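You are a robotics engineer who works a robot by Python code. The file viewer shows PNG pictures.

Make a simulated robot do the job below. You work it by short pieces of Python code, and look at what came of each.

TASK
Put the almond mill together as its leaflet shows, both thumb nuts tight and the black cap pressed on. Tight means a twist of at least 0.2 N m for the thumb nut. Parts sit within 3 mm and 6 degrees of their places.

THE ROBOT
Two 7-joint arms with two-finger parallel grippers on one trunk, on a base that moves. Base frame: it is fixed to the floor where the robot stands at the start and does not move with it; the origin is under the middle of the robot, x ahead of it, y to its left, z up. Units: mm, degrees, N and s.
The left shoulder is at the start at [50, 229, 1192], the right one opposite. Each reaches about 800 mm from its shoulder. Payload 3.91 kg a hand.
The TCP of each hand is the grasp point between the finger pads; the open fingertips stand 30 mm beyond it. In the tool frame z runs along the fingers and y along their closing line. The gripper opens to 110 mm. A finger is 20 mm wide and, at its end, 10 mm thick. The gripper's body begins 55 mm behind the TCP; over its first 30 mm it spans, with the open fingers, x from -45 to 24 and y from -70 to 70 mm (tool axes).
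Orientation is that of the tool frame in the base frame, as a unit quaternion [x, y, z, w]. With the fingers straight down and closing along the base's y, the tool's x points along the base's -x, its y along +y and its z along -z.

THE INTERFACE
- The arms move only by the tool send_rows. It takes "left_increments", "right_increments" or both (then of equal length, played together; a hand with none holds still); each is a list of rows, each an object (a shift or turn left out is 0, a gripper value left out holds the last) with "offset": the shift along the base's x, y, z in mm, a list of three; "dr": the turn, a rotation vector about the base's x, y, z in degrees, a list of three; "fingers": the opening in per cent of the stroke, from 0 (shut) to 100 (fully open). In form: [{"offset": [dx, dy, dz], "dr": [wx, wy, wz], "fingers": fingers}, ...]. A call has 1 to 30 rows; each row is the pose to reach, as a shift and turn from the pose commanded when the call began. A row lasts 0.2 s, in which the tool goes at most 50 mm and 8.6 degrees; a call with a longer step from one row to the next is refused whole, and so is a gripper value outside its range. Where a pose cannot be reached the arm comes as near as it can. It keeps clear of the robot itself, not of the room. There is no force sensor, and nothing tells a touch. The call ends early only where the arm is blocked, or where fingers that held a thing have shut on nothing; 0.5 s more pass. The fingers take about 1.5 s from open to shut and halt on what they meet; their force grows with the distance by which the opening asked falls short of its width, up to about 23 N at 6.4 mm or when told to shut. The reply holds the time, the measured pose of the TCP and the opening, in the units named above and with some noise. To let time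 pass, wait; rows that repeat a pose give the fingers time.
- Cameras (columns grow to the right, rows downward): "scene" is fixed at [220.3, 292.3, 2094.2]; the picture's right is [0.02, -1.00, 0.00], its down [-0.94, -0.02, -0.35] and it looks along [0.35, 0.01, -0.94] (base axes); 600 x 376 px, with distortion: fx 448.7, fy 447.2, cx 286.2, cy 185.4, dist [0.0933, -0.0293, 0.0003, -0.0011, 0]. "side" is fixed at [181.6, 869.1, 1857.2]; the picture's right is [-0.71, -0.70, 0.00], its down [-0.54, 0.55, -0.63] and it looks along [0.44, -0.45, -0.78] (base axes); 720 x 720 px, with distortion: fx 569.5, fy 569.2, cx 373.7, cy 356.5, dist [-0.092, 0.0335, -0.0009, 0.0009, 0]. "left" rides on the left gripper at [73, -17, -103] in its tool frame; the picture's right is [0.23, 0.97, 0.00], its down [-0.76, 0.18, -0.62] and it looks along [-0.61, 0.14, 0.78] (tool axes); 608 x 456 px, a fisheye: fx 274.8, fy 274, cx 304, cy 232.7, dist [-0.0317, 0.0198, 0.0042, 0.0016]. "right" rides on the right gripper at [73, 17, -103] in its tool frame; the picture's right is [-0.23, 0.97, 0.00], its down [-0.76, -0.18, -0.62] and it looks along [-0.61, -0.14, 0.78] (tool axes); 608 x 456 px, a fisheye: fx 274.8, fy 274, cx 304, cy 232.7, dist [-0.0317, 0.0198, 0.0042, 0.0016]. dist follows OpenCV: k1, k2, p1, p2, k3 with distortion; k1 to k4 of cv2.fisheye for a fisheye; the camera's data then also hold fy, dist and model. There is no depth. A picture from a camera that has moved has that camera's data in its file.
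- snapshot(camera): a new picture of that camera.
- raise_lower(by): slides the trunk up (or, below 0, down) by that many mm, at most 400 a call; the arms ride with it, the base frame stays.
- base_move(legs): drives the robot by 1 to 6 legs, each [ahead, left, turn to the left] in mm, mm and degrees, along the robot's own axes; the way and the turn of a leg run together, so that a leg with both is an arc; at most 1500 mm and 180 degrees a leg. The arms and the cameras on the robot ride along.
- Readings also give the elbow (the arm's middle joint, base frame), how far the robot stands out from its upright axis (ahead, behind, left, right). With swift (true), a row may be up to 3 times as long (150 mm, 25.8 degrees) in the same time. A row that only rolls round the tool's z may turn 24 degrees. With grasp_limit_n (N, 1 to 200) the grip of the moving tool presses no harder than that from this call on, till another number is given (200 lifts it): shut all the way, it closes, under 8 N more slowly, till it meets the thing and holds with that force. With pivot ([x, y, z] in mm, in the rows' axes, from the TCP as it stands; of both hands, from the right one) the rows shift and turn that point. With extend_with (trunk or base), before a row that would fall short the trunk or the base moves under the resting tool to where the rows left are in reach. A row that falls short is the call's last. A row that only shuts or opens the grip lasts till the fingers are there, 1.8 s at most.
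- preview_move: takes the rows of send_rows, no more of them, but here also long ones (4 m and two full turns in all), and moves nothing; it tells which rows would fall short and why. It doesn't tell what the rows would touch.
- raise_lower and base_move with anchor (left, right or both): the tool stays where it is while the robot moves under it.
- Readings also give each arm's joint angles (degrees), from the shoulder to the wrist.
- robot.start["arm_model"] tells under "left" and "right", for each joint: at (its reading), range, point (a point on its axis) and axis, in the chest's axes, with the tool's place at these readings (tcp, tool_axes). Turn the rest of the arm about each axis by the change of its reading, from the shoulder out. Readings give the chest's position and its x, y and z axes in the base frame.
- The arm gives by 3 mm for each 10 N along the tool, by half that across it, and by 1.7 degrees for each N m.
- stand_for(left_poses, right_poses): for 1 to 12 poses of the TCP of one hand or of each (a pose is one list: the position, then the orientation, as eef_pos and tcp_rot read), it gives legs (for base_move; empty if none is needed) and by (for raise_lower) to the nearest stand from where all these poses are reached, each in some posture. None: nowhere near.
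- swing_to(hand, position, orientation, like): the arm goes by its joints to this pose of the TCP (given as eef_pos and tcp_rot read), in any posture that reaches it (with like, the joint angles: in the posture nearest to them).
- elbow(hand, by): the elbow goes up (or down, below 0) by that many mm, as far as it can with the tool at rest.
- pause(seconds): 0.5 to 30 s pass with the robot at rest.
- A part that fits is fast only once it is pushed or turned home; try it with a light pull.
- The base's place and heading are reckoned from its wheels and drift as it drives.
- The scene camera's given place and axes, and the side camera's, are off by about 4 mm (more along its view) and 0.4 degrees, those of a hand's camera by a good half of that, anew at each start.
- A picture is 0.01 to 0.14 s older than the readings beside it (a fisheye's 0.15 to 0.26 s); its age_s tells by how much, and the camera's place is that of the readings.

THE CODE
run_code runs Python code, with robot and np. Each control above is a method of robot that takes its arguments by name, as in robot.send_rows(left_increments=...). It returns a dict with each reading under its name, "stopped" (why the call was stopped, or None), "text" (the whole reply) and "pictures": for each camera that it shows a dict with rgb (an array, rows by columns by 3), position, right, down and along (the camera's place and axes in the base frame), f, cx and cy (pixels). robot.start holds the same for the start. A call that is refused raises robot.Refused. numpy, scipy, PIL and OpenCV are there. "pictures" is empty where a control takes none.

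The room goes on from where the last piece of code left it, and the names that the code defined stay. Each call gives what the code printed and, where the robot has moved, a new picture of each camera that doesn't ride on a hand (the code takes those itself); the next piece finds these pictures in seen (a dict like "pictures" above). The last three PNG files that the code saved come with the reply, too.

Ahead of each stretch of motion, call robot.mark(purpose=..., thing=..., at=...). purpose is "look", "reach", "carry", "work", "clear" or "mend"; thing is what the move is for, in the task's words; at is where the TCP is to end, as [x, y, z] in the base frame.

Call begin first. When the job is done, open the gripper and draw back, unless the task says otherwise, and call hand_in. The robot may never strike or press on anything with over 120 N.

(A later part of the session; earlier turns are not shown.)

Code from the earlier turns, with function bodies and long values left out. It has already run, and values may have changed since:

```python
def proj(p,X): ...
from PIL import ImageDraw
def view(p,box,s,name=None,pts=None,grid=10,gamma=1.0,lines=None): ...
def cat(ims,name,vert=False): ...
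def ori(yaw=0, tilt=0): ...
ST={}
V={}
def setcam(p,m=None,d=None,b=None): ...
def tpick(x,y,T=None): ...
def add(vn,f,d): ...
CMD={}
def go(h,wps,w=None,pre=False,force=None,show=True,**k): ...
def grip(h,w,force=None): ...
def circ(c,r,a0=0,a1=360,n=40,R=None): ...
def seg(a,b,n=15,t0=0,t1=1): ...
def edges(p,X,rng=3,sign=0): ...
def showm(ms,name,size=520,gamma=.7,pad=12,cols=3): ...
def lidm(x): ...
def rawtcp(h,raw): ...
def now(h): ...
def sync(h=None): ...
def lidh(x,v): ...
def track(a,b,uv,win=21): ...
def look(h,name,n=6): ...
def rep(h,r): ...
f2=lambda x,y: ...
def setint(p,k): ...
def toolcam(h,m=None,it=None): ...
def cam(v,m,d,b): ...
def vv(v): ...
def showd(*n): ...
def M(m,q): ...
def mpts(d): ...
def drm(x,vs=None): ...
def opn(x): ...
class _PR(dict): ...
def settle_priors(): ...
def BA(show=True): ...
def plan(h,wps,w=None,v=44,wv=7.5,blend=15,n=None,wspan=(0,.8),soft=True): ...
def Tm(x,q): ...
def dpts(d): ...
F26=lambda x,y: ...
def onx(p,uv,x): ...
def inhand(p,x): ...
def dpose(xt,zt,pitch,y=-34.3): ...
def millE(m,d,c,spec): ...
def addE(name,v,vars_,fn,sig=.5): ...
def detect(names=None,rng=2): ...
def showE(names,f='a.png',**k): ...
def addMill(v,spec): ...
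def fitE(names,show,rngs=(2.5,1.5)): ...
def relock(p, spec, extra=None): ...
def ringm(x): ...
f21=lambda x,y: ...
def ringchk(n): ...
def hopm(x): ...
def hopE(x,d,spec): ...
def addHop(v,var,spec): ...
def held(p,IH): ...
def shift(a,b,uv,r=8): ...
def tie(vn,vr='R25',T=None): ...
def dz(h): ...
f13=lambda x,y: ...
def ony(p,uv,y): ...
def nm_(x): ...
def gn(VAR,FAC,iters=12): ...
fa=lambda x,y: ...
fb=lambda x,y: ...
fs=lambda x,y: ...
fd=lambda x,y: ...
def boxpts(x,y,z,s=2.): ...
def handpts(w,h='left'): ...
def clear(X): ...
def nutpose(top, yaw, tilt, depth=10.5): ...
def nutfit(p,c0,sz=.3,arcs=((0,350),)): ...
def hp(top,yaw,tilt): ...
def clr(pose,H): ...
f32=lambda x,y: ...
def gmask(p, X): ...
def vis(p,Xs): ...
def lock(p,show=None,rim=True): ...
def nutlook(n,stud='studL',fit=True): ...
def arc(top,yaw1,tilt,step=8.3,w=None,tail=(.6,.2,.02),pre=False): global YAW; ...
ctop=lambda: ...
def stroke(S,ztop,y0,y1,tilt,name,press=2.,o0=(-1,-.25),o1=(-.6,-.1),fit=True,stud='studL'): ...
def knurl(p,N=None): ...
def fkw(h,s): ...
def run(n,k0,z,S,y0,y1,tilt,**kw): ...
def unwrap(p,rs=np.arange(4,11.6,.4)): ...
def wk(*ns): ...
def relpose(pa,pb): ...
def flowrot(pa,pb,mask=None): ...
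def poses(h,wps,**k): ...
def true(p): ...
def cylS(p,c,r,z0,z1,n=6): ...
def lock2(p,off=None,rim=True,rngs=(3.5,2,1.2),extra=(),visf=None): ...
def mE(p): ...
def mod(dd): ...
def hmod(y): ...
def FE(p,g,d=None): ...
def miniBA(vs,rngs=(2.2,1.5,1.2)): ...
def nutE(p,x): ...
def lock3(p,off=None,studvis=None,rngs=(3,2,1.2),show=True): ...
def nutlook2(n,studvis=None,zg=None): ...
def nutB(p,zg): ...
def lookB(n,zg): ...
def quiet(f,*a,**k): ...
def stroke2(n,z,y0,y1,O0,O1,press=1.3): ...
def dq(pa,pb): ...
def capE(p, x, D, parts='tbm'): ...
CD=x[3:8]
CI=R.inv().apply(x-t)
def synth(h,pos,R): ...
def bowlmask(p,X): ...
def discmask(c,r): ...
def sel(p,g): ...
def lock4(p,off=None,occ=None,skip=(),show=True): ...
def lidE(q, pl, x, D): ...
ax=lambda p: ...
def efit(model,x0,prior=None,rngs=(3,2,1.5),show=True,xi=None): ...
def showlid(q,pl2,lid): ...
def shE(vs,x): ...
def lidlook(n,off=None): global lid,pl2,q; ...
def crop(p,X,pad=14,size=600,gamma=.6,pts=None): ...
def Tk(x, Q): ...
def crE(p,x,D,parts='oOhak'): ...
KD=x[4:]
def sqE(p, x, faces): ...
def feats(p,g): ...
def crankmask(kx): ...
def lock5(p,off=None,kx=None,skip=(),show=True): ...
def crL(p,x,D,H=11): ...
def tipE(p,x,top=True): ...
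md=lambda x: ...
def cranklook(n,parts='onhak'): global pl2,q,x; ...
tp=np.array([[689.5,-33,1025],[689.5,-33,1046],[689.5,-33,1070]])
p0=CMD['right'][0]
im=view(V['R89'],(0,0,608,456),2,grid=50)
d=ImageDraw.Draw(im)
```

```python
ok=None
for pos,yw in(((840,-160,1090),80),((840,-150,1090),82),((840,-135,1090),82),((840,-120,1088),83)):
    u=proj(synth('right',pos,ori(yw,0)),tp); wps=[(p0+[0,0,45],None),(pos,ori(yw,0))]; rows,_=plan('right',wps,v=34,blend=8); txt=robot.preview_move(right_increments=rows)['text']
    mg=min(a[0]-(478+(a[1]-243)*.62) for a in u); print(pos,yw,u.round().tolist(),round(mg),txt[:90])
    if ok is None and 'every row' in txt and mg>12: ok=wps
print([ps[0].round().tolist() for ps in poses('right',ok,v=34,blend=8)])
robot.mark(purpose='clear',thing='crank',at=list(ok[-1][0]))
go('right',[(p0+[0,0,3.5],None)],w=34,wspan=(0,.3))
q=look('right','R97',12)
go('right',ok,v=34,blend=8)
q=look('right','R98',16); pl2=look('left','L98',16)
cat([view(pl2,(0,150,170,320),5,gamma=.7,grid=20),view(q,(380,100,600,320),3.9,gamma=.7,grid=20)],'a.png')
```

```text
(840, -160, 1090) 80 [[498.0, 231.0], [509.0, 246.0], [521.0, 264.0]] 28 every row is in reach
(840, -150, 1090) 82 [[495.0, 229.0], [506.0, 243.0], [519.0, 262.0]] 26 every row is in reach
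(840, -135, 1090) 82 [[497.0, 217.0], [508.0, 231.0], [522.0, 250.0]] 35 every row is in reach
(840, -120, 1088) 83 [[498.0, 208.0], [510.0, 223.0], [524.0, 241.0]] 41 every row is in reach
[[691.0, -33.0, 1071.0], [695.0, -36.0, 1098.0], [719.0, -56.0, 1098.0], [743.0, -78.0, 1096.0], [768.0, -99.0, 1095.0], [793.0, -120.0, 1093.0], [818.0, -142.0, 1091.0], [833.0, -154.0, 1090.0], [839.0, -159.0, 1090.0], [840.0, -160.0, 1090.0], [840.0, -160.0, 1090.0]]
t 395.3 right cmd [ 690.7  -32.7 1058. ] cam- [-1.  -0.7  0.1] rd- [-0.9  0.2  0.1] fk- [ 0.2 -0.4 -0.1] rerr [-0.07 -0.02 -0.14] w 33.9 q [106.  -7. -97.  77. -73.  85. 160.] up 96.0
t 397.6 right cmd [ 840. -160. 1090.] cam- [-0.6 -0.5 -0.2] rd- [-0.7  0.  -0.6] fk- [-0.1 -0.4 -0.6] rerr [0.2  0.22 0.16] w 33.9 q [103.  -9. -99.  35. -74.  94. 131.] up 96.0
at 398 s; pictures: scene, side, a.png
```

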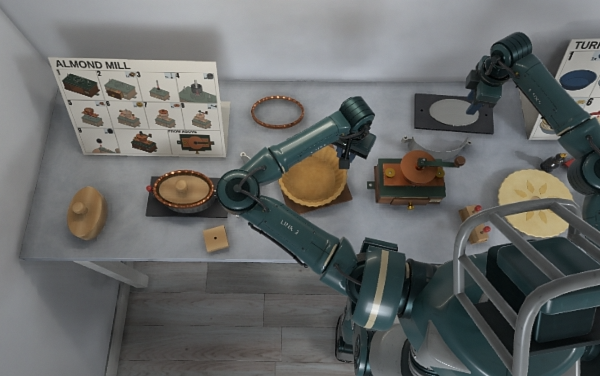

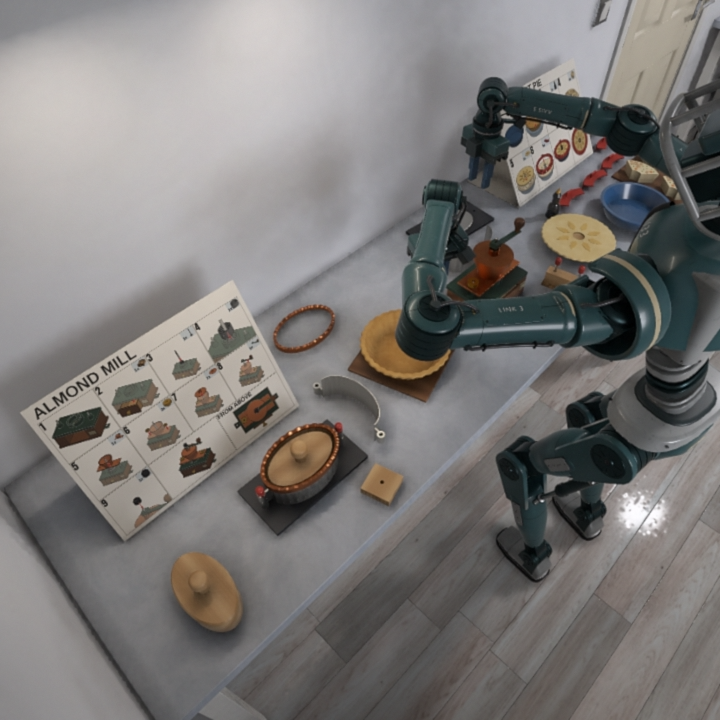

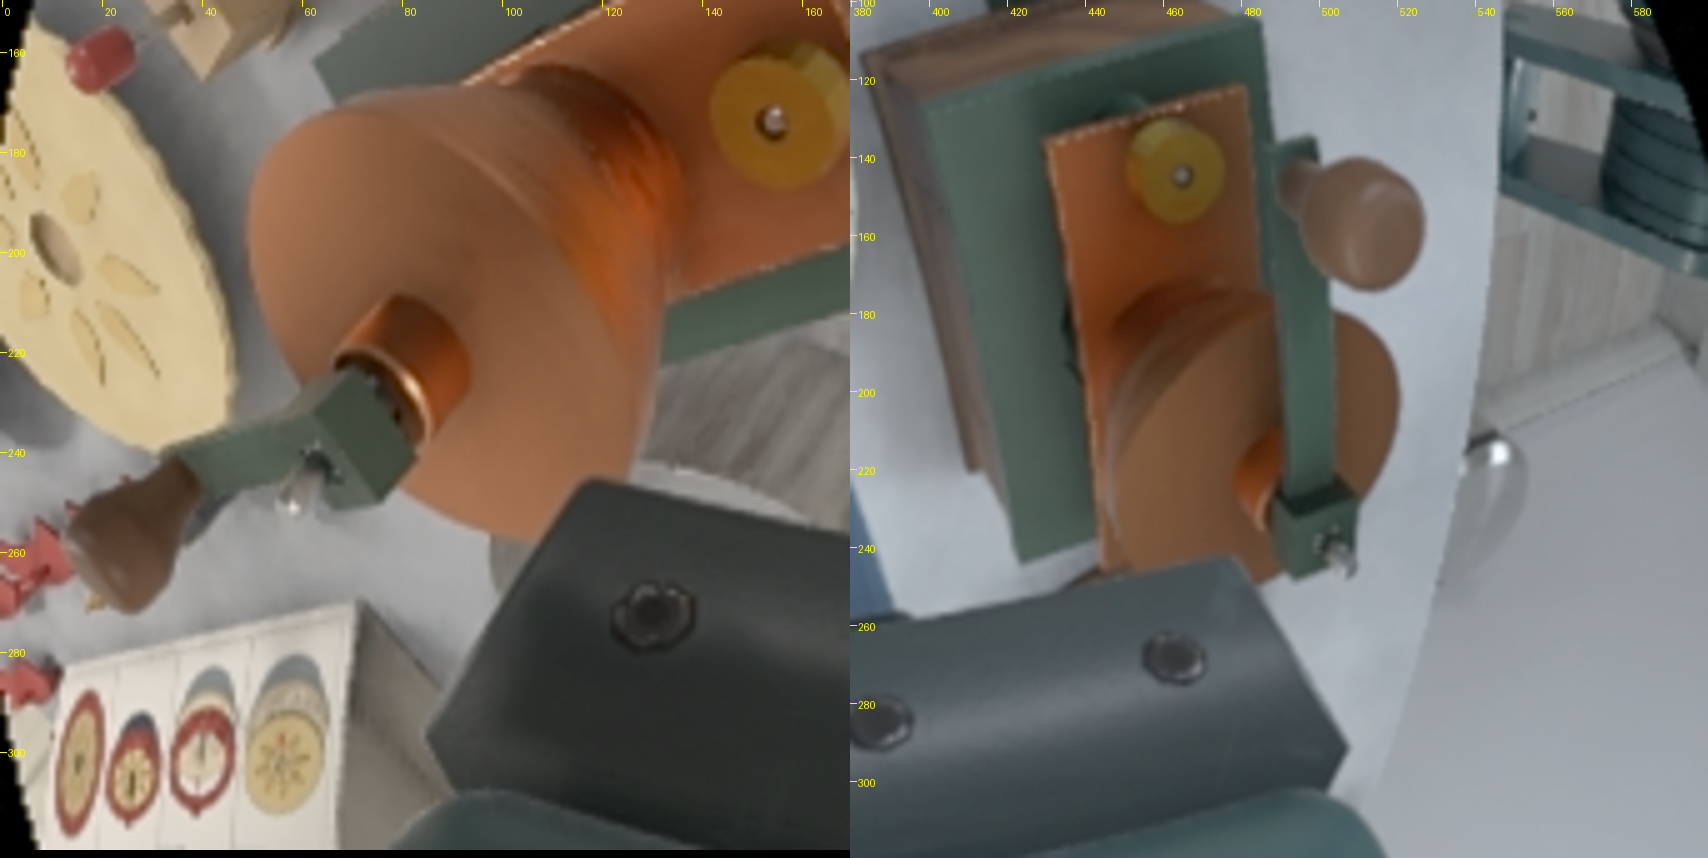

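```python
kS=np.r_[689.5,-33.5,1036,-89.5]
lock5(pl2,off=V['L92']['off'],kx=kS); lock5(q,off=np.array([-1,-.5,0]),kx=kS); q7=lock5(V['R97'],off=np.array([-1.2,-.9,1]),kx=kS)
def crR(p,x,D):
    a,b,w,za=D[:4]
    return [(p,Tk(x,X)) for X in(seg((-a,-a,0),(-a,a,0),6,.5,.95),seg((a,-a,0),(a,a,0),8,.1,.9),seg((-a,-a,0),(a,-a,0),8,.3,.9),seg((-a,a,0),(a,a,0),8,.1,.9),seg((18,-w,za),(60,-w,za),12),seg((18,w,-11),(66,w,-11),12))]
x7=efit(lambda x:crE(q7,x,KD,'Onak'),np.r_[kS,1,0],[2,2,.5,3,4,1],rngs=(5,3,2,1.5))
md=lambda x:crR(q,x,KD)+crL(pl2,x,KD,11)+crE(q7,x,KD,'Onak')
kF=efit(md,x7,[2,2,2,3,4,2],rngs=(3,2,1.5,1.2))
tip2=efit(lambda x:tipE(q7,x)[2:]+tipE(q,x,False)+tipE(pl2,x,False),[689.6,-33.4,1047,2.9],[2,2,.7,.2],rngs=(2.5,1.5,1.2))
showm(md(kF)+tipE(q7,tip2)+tipE(q,tip2)+tipE(pl2,tip2),'a.png',600)
t,R=true(pl2); xc=efit(lambda x:capE(pl2,x,CD,'tbT'),t+R.apply(CI),[2,2,.7],rngs=(3,2,1.5)); print(R.inv().apply(xc-t),CI)
cat([view(V['L81'],(265,160,335,225),11,gamma=.6),view(pl2,(265,160,335,225),11,gamma=.6)],'b.png')
```

```text
[-0.52  1.73  0.13  0.02 -0.07  0.12] +- [0.28 0.19 0.32 0.08 0.08 0.07] med px 0.16 n [3, 2, 15, 20, 11, 25, 30, 22, 20, 13]
  true-cmd [-1.07  1.47  0.39] [-0.38  0.25  0.51]
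[-0.1  -1.17  1.26  0.13 -0.03  0.11] +- [0.31 0.33 0.38 0.09 0.09 0.07] med px 0.2 n [5, 3, 4, 18, 19, 21, 27, 29, 24, 20, 9]
  true-cmd [-0.73 -1.43  0.88] [0.33 0.19 0.27]
[-0.01 -0.75  0.28  0.04 -0.    0.3 ] +- [0.12 0.15 0.18 0.08 0.08 0.1 ] med px 0.24 n [5, 6, 11, 5, 12, 9, 12, 7, 10]
  true-cmd [-0.96 -1.03  0.39] [-0.03 -0.02  0.16]
[ 689.84  -34.32 1035.42  -90.7     0.21   -0.34] +- [0.08 0.06 0.17 0.09 0.33 0.21] med px 0.35 n [6, 8, 8, 13, 14, 14]
[ 689.8   -34.75 1036.45  -90.3     5.27   -0.57] +- [0.06 0.07 0.08 0.07 0.21 0.23] med px 0.29 n [6, 7, 8, 4, 12, 7, 8, 7, 6, 5, 6, 8, 8, 9, 14, 15]
[ 689.48  -34.46 1048.56    2.2 ] +- [0.08 0.21 0.33 0.07] med px 0.24 n [12, 4, 4, 4, 5]
[ 703.61  161.41 1021.15] +- [0.24 0.09 0.45] med px 0.21 n [17, 8, 12]
[ 0.225  0.079 34.237] [-0.548  0.072 35.333]
at 398 s; pictures: a.png, b.png
```

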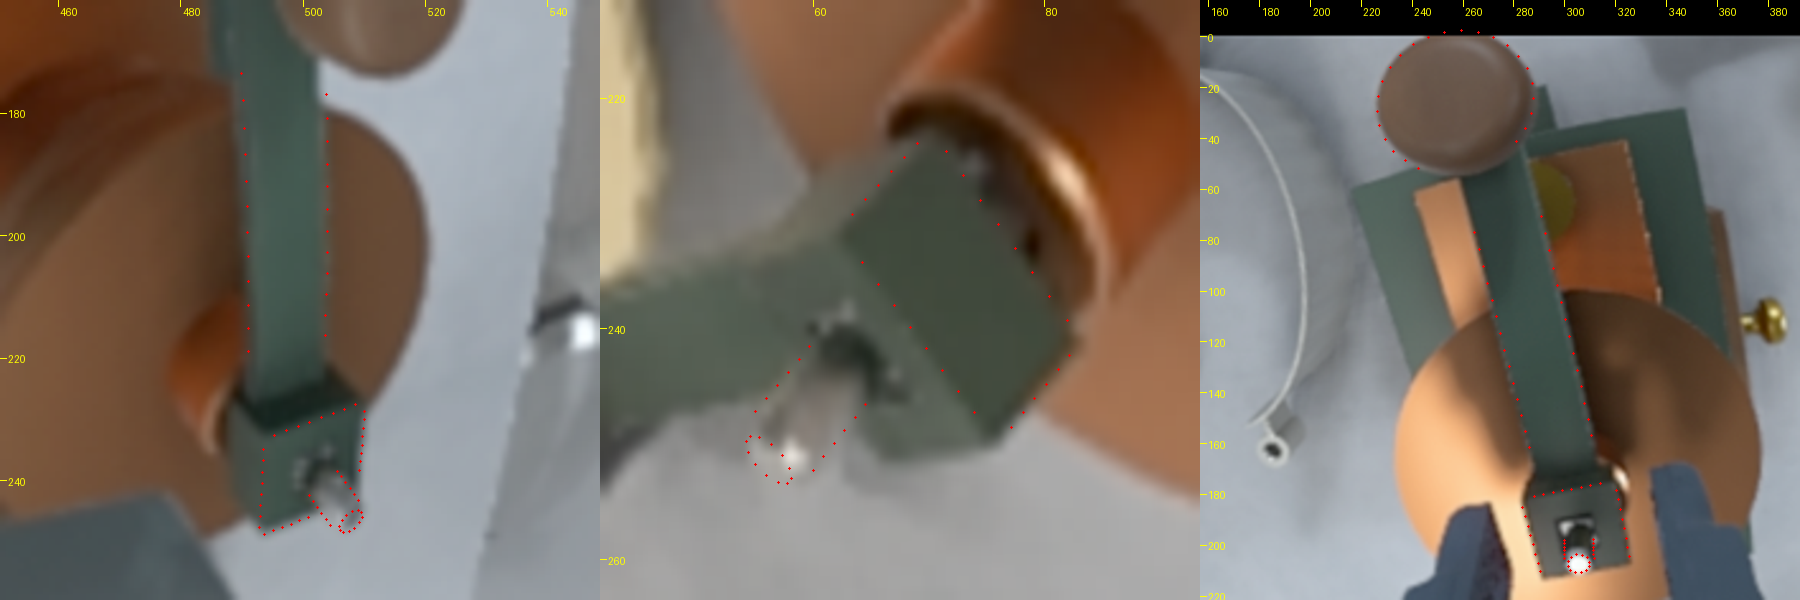

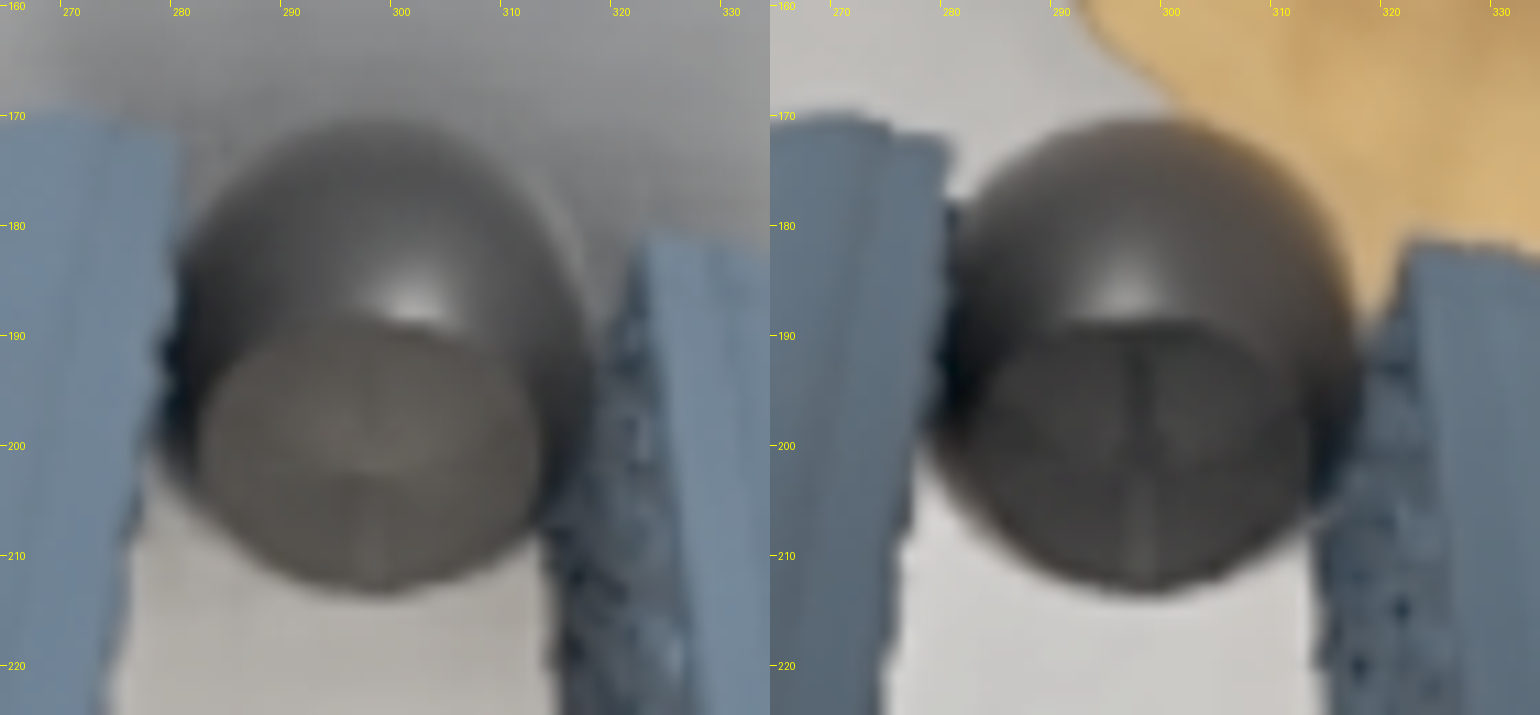

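```python
CI=np.array([-.3,.07,35.]); R98=V['R98']
wps=[((697,50,1098),None),((690,-35,1089),None)]
rows,_=plan('left',wps+[((690,-35,1060),None)]); txt=robot.preview_move(left_increments=rows)['text']; print(txt); assert 'every row' in txt
robot.mark(purpose='carry',thing='black cap',at=[690,-34,1071])
go('left',wps,v=36)
p=look('left','L99',12); q=look('right','R99',12)
cat([view(p,(170,30,430,290),3.3,gamma=.7,grid=20),view(q,(470,200,560,290),9.5,gamma=.6,grid=20)],'a.png')
```

```text
every row is in reach
t 399.9 left cmd [ 690.  -35. 1089.] cam- [-0.6 -2.   0.3] rd- [ 1.6 -0.1 -0.5] fk- [ 1.2 -0.9 -0.3] rerr [-0.39  0.33  0.33] w 21.3 q [ 114.   37. -101.  110.  -71.   86. -124.] up 96.0
at 400 s; pictures: scene, side, a.png
```

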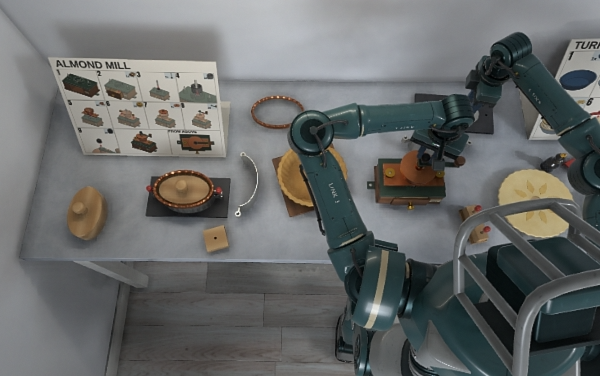

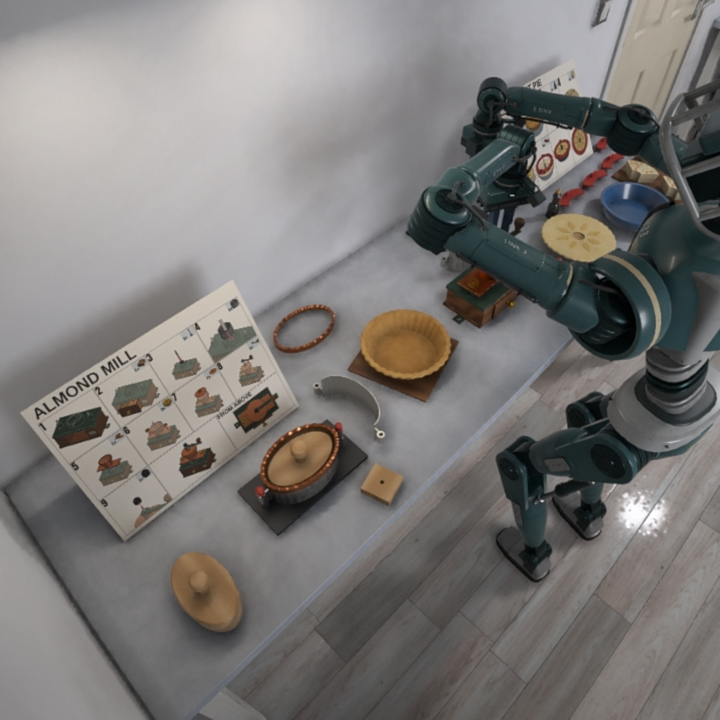

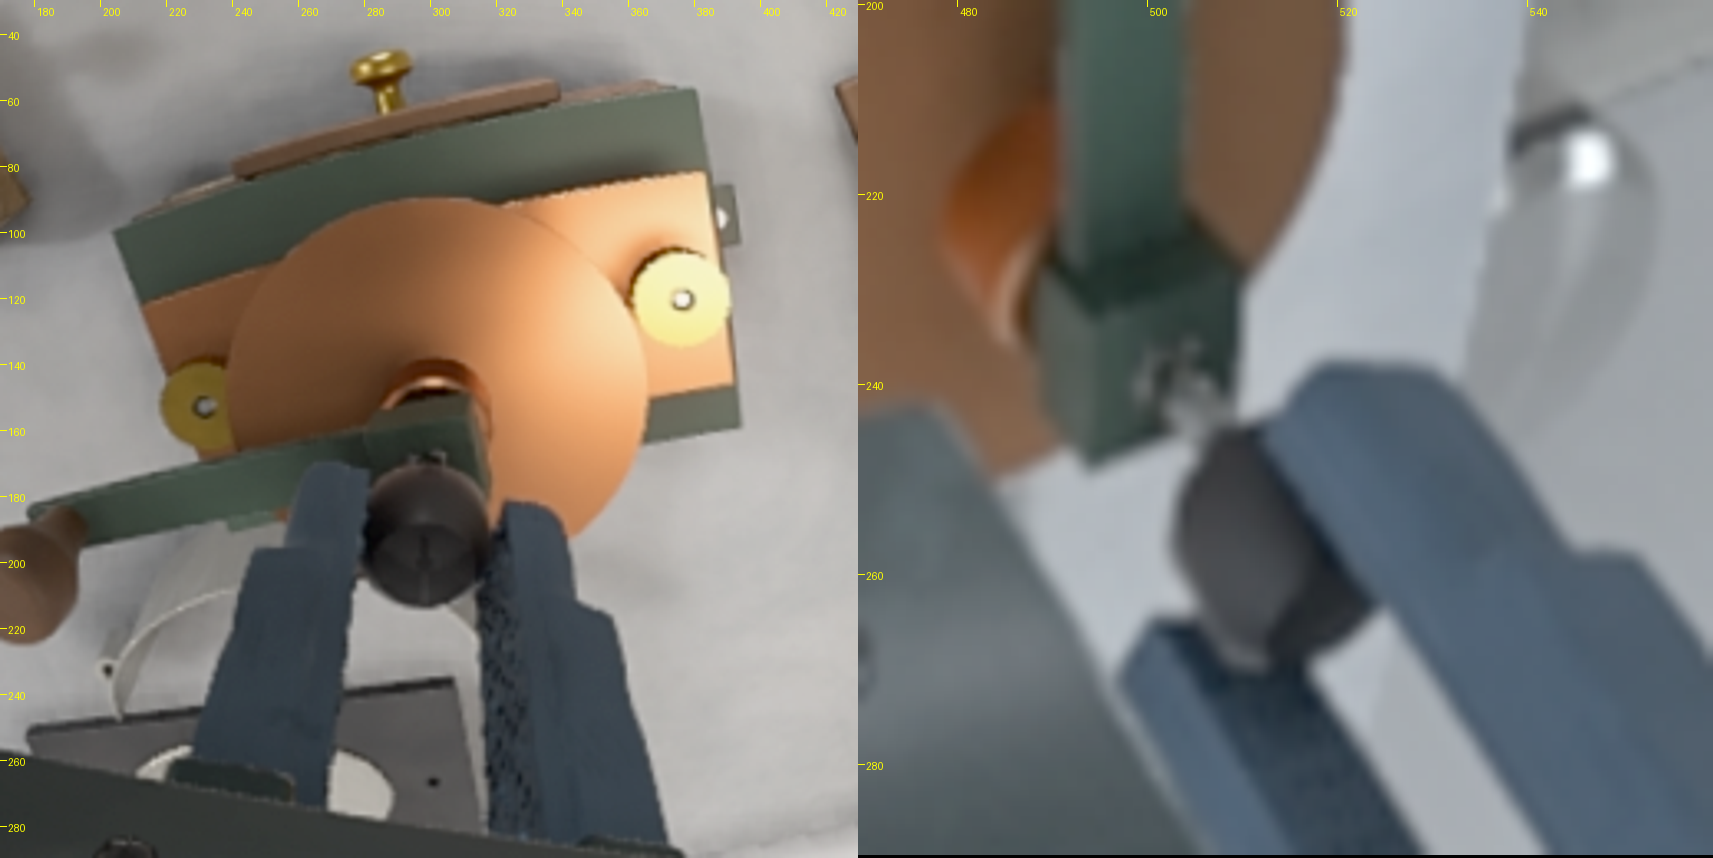

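```python
def capR(q,x,D):
    az=np.degrees(np.arctan2(*(q['position']-x[:3])[1::-1]))
    return [(q,circ(x,D[0],az-25,az+70,12)),(q,circ(x+[0,0,D[4]],D[3],az+125,az+215,8)),(q,circ(x+[0,0,D[4]],D[3],az+10,az+80,7))]
def hubP(p,x,D):
    a,b,w,za=D[:4]
    return [(p,Tk(x,X)) for X in(seg((-a,-a,0),(-a,a,0),6,.05,.6),seg((-a,-a,-11),(a,-a,-11),8,.1,.9),seg((26,-w,-11),(76,-w,-11),14),seg((38,w,za),(70,w,za),10))]
def caplook(n,off,hub=True):
    global p,q,xc,kF
    if 'L%d'%n not in V: look('left','L%d'%n,12); look('right','R%d'%n,12)
    p=V['L%d'%n]; q=V['R%d'%n]
    lock5(p,off=off,kx=kS,skip=('mR','mL')); lock5(q,off=R98['off'],kx=kS,show=False); t,R=true(p)
    xl=efit(lambda x:capE(p,x,CD,'tbT'),t+R.apply(CI),[2,2,1],rngs=(4,2,1.5),show=False)
    md=lambda x:capE(p,x,CD,'tbT')+capR(q,x,CD)
    xc=efit(md,xl,[2,2,2],rngs=(3,2,1.5,1.2)); print('cap in tool',R.inv().apply(xc-t).round(2),'cap-cmd',(xc-p['cmd'][0]).round(2)); ms=md(xc)
    if hub:
        mk=lambda x:crR(q,x,KD)+hubP(p,x,KD)
        kF=efit(mk,kF,[2,2,2,3,4,1],rngs=(4,3,2,1.5,1.2)); ms+=mk(kF)
    cat([view(p,(190,80,400,240),4.6,gamma=.6,grid=20,pts=np.vstack(p['Xs']+[b for a,b in ms if a is p])),view(q,(450,165,560,275),7,gamma=.6,grid=20,pts=np.vstack(q['Xs']+[b for a,b in ms if a is q]))],'a.png')
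caplook(99,np.array([-.3,0,0]))
kx98=efit(lambda x:crR(R98,x,KD)+crL(V['L98'],x,KD,11)+hubP(p,x,KD),kF,[2,2,2,3,4,1],rngs=(3,2,1.5,1.2))
tip2=efit(lambda x:tipE(q7,x)[2:]+tipE(R98,x,False)+tipE(V['L98'],x,False),[689.6,-34,1047.5,2.4],[2,2,.3,.2],rngs=(2.5,1.5,1.2))
```

```text
[-0.34  2.    1.17 -0.16  0.05 -0.01] +- [0.18 0.16 0.19 0.07 0.07 0.07] med px 0.28 n [4, 4, 5, 7, 5, 3, 9, 8, 15, 12, 13, 0, 15]
  true-cmd [0.15 0.97 1.07] [-0.55  0.39  0.31]
[ 690.67  -34.37 1054.14] +- [0.08 0.07 0.1 ] med px 0.38 n [18, 7, 7, 10, 8, 7]
cap in tool [-0.69  0.35 35.93] cap-cmd [  0.67   0.63 -34.86]
[ 688.8   -33.1  1035.13  -88.84    4.91   -0.01] +- [0.14 0.12 0.14 0.16 0.22 0.68] med px 0.35 n [6, 7, 8, 8, 12, 12, 6, 4, 13, 9]
[ 689.92  -34.87 1036.36  -90.13    5.59   -1.09] +- [0.09 0.09 0.08 0.13 0.2  0.6 ] med px 0.17 n [6, 7, 8, 4, 11, 10, 8, 7, 6, 6, 5, 6, 14, 10]
[ 689.48  -34.15 1048.02    2.15] +- [0.08 0.16 0.24 0.07] med px 0.29 n [12, 4, 5, 3, 6]
at 400 s; pictures: a.png
```

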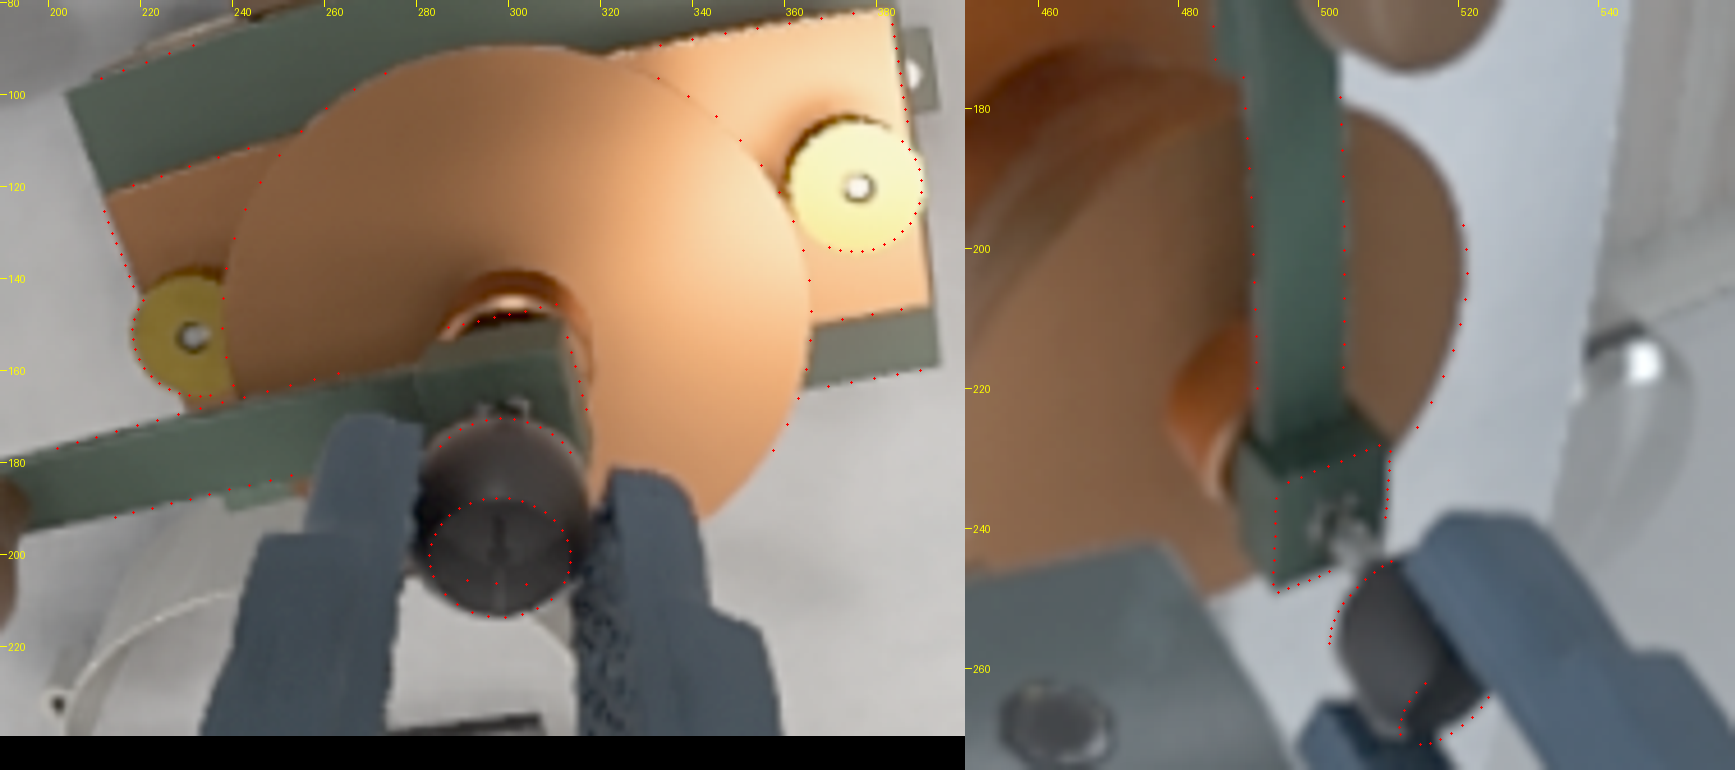

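```python
for k in('position','right','down','along'): print((q[k]-R98[k]).round(4))
md=lambda x:capE(p,x[:3],np.r_[x[3],CD[1:3],x[4:6]],'tbT')+capR(q,x[:3],np.r_[x[3],CD[1:3],x[4:6]])+capE(dict(p,rgb=V['L98']['rgb']),x[:3],np.r_[x[3],CD[1:3],x[4:6]],'bT')+capE(dict(p,rgb=V['L81']['rgb']),x[:3],np.r_[x[3],CD[1:3],x[4:6]],'tbT')
y=efit(md,np.r_[xc,CD[0],CD[3],CD[4]],[2,2,2,.7,.7,1.5],rngs=(2.5,2,1.5,1.2)); t,R=true(p); print(R.inv().apply(y[:3]-t))
axis=seg((689.65,-34.35,1036),(689.65,-34.35,1070),12)
cat([view(p,(265,135,335,220),10,gamma=.5,pts=np.vstack([b for a,b in md(y) if a is p]+[axis])),view(q,(480,218,540,282),13.3,gamma=.5,pts=np.vstack([b for a,b in md(y) if a is q]+[axis]))],'a.png')
```

```text
[ 0.102 -0.796  0.16 ]
[ 0.     0.001 -0.002]
[-0. -0.  0.]
[ 0.002 -0.001  0.   ]
[ 690.78  -34.48 1053.93   10.05    8.02   17.13] +- [0.08 0.05 0.27 0.16 0.03 0.32] med px 0.23 n [17, 8, 9, 8, 8, 7, 8, 12, 20, 8, 11]
[-0.832  0.311 36.143]
at 400 s; pictures: a.png
```

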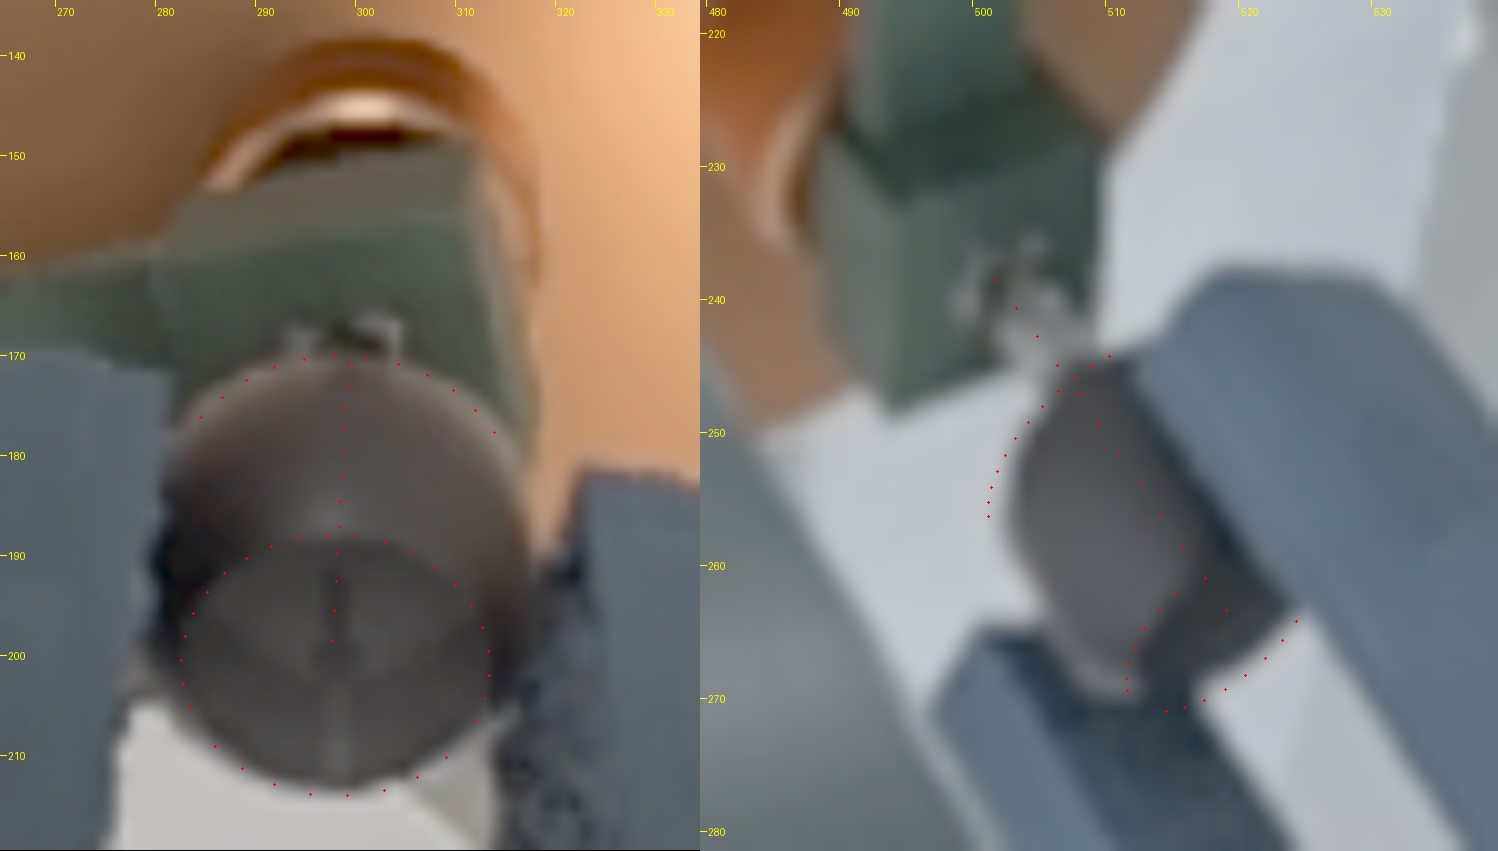

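```python
CI=np.array([-.6,.2,35.7]); TIP=np.array([689.65,-34.35,1047.6])
go('left',[(CMD['left'][0]+[-.9,.1,-4.5],None)],v=4)
def caplook(n,off):
    global p,q,xc
    p=look('left','L%d'%n,12); q=look('right','R%d'%n,12)
    lock5(p,off=off,kx=kS,skip=('mR','mL')); t,R=true(p)
    for k in('position','right','down','along'): q[k]=R98[k]
    print('cap by hand',(t+R.apply(CI)).round(2),'rel tip',(t+R.apply(CI)-TIP).round(2))
    xl=efit(lambda x:capE(p,x,CD,'tT'),t+R.apply(CI),[.3,.3,3],rngs=(5,3,2,1.5),show=False)
    md=lambda x:capE(p,x,CD,'tT')+capR(q,x,CD)
    xc=efit(md,xl,[2,2,2],rngs=(3,2,1.5,1.2)); print('cap in tool',R.inv().apply(xl-t).round(2),R.inv().apply(xc-t).round(2),'cap-tip',(xc-TIP).round(2)); ms=md(xc)
    cat([view(p,(255,135,345,225),9,gamma=.5,pts=np.vstack([b for a,b in ms if a is p]+[axis])),view(q,(475,210,540,275),12.5,gamma=.5,pts=np.vstack([b for a,b in ms if a is q]))],'a.png')
caplook(100,np.array([.15,.9,1.]))
```

```text
t 401.2 left cmd [ 689.1  -34.9 1084.5] cam- [-0.4 -1.2  0.6] rd- [ 1.3 -0.5  0.7] fk- [ 1.6 -0.8  0.7] rerr [-0.36  0.23  0.31] w 21.3 q [ 114.   37. -102.  111.  -71.   86. -124.] up 96.0
[-1.02  1.82  0.79 -0.14  0.13  0.03] +- [0.17 0.16 0.19 0.07 0.08 0.07] med px 0.29 n [2, 4, 5, 7, 5, 3, 9, 8, 15, 14, 12, 0, 15]
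  true-cmd [-0.54  0.94  1.45] [-0.5   0.36  0.34]
cap by hand [ 688.96  -34.36 1050.25] rel tip [-0.69 -0.01  2.65]
[ 688.9   -34.33 1050.56] +- [0.07 0.07 0.09] med px 0.27 n [18, 8, 12, 7, 7]
cap in tool [-0.57  0.27 35.4 ] [-0.53  0.2  35.4 ] cap-tip [-0.75  0.02  2.96]
at 401 s; pictures: scene, side, a.png
```

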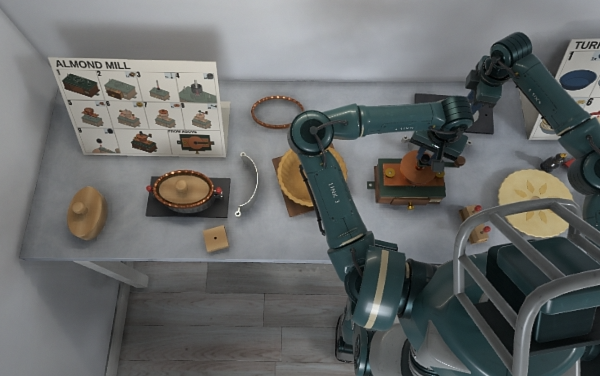

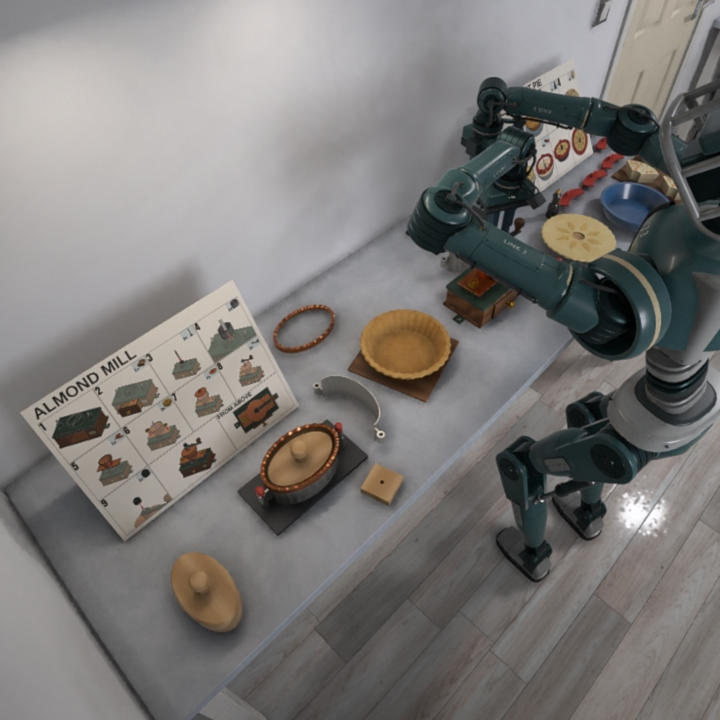

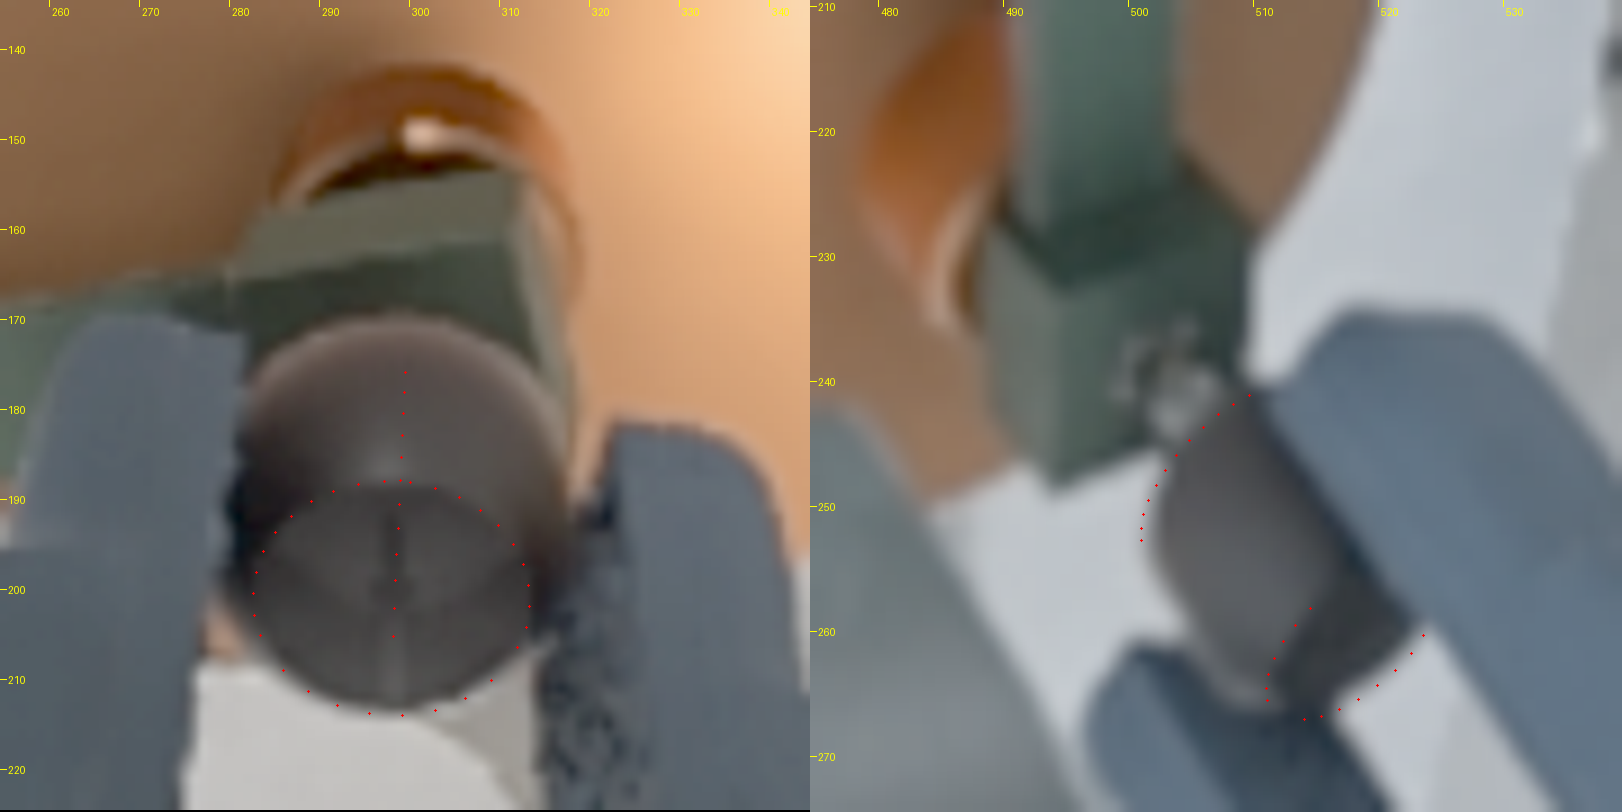

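```python
c=CMD['left'][0]+[.55,0,0]
go('left',[(c-[0,0,1.5],None),(c-[0,0,7],None)],v=2.5,blend=.4)
caplook(101,np.array([-.3,.9,1.3]))
```

```text
t 402.9 left cmd [ 689.6  -34.9 1077.5] cam- [-0.5 -0.2 -0.1] rd- [0.5 0.6 0.7] fk- [ 1.5 -0.8  0.4] rerr [-0.38  0.28  0.34] w 21.3 q [ 113.   37. -102.  111.  -72.   85. -123.] up 96.0
[-0.18  0.85  1.53 -0.13  0.11 -0.  ] +- [0.16 0.14 0.18 0.07 0.07 0.06] med px 0.27 n [4, 4, 5, 7, 5, 3, 8, 8, 13, 14, 12, 2, 15]
  true-cmd [-0.19  1.03  1.82] [-0.5   0.39  0.34]
cap by hand [ 689.84  -34.28 1043.62] rel tip [ 0.19  0.07 -3.98]
[ 690.2   -34.3  1043.31] +- [0.08 0.07 0.1 ] med px 0.27 n [19, 8, 9, 7, 7]
cap in tool [-0.53  0.27 35.27] [-0.93  0.34 36.01] cap-tip [ 0.55  0.05 -4.29]
at 403 s; pictures: scene, side, a.png
```

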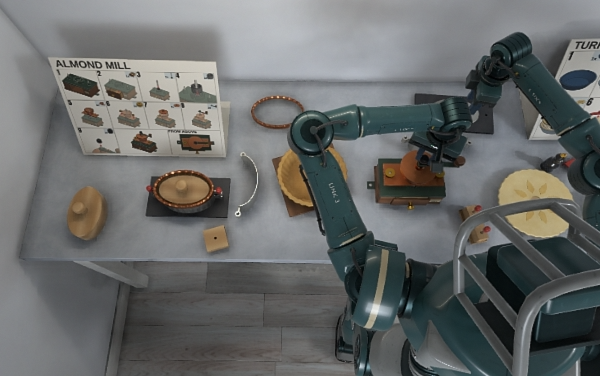

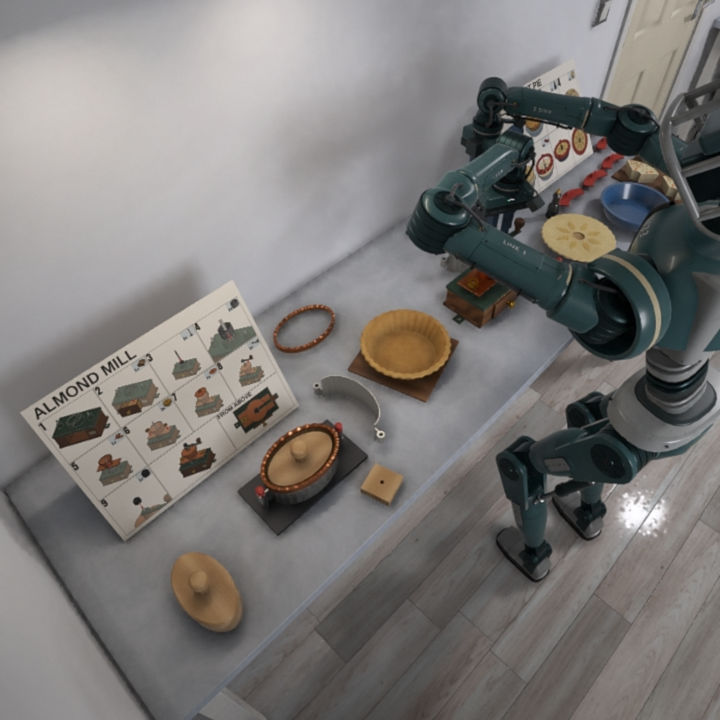

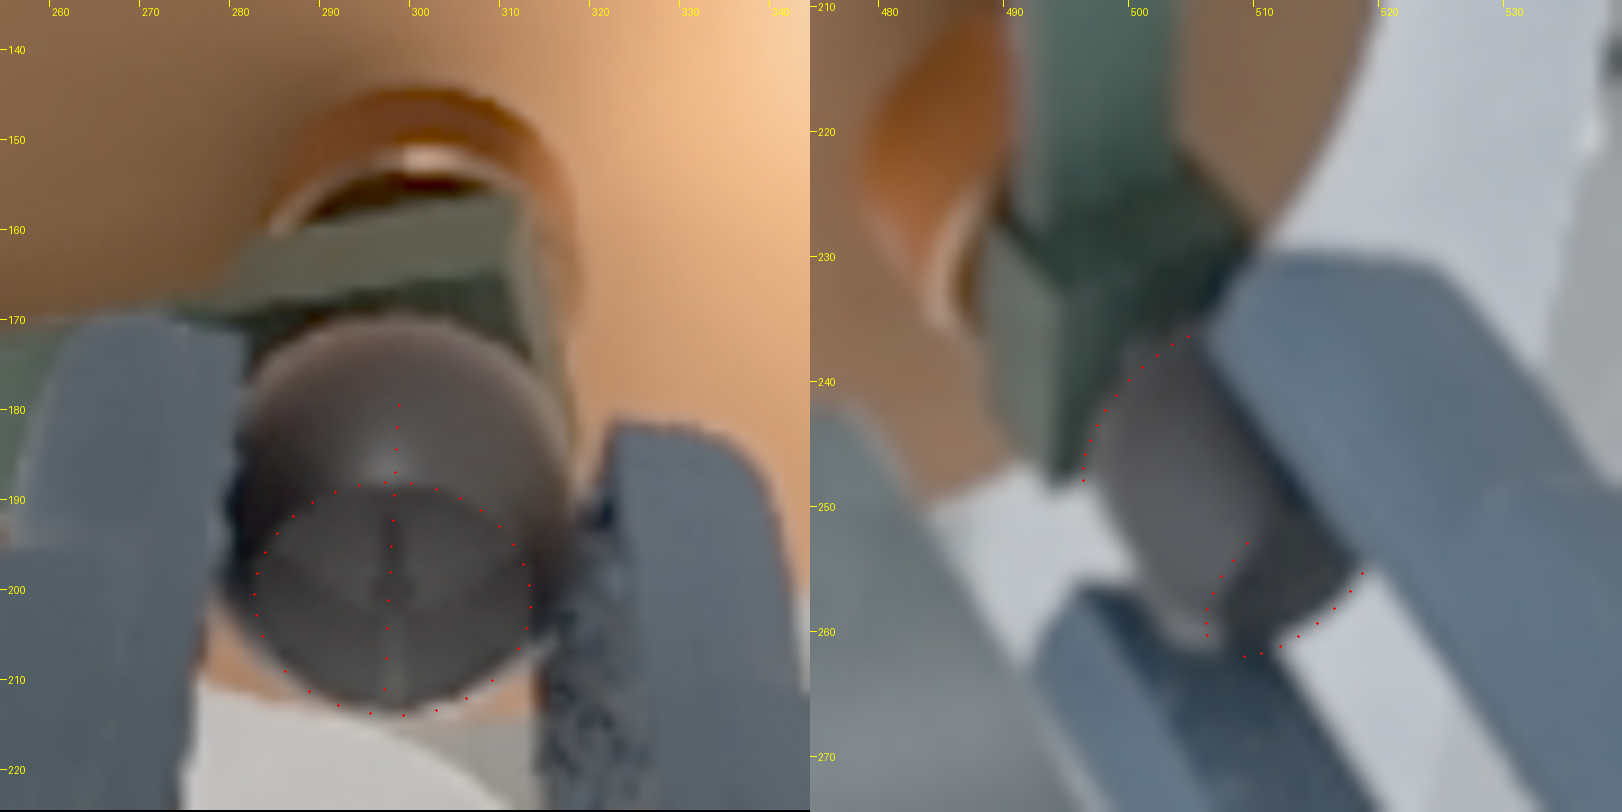

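```python
robot.mark(purpose='work',thing='black cap',at=[690,-35,1071])
go('left',[(CMD['left'][0]+[-.15,0,-13.5],None)],v=3.5)
def offg():
    t,R=now('left'); return np.r_[-.3,1.,(t[2]+ST['left_eef_pos'][2]+fkw('left',ST)[2])/3-CMD['left'][0][2]+1.1]
caplook(102,offg())
cat([view(V['R101'],(450,120,560,280),6,gamma=.6,grid=20),view(q,(450,120,560,280),6,gamma=.6,grid=20)],'b.png')
```

```text
t 404.6 left cmd [ 689.5  -34.9 1064. ] cam- [-0.2 -0.5  8.1] rd- [ 0.9 -0.1  5.2] fk- [0.6 0.5 7. ] rerr [-0.43 -0.19  0.33] w 21.3 q [ 112.   37. -102.  111.  -73.   85. -123.] up 96.0
[-0.59  1.37  1.62 -0.14  0.19  0.04] +- [0.16 0.13 0.17 0.07 0.07 0.06] med px 0.3 n [5, 4, 5, 7, 4, 3, 9, 8, 13, 14, 10, 2, 15]
  true-cmd [-0.23  1.05  8.26] [-0.57  0.    0.38]
cap by hand [ 689.89  -34.3  1036.56] rel tip [  0.24   0.05 -11.04]
[ 690.15  -34.31 1038.34] +- [0.08 0.07 0.1 ] med px 0.25 n [18, 8, 7, 8, 7]
cap in tool [-0.82  0.34 33.88] [-0.85  0.3  33.93] cap-tip [ 0.5   0.04 -9.26]
at 405 s; pictures: scene, side, a.png, b.png
```

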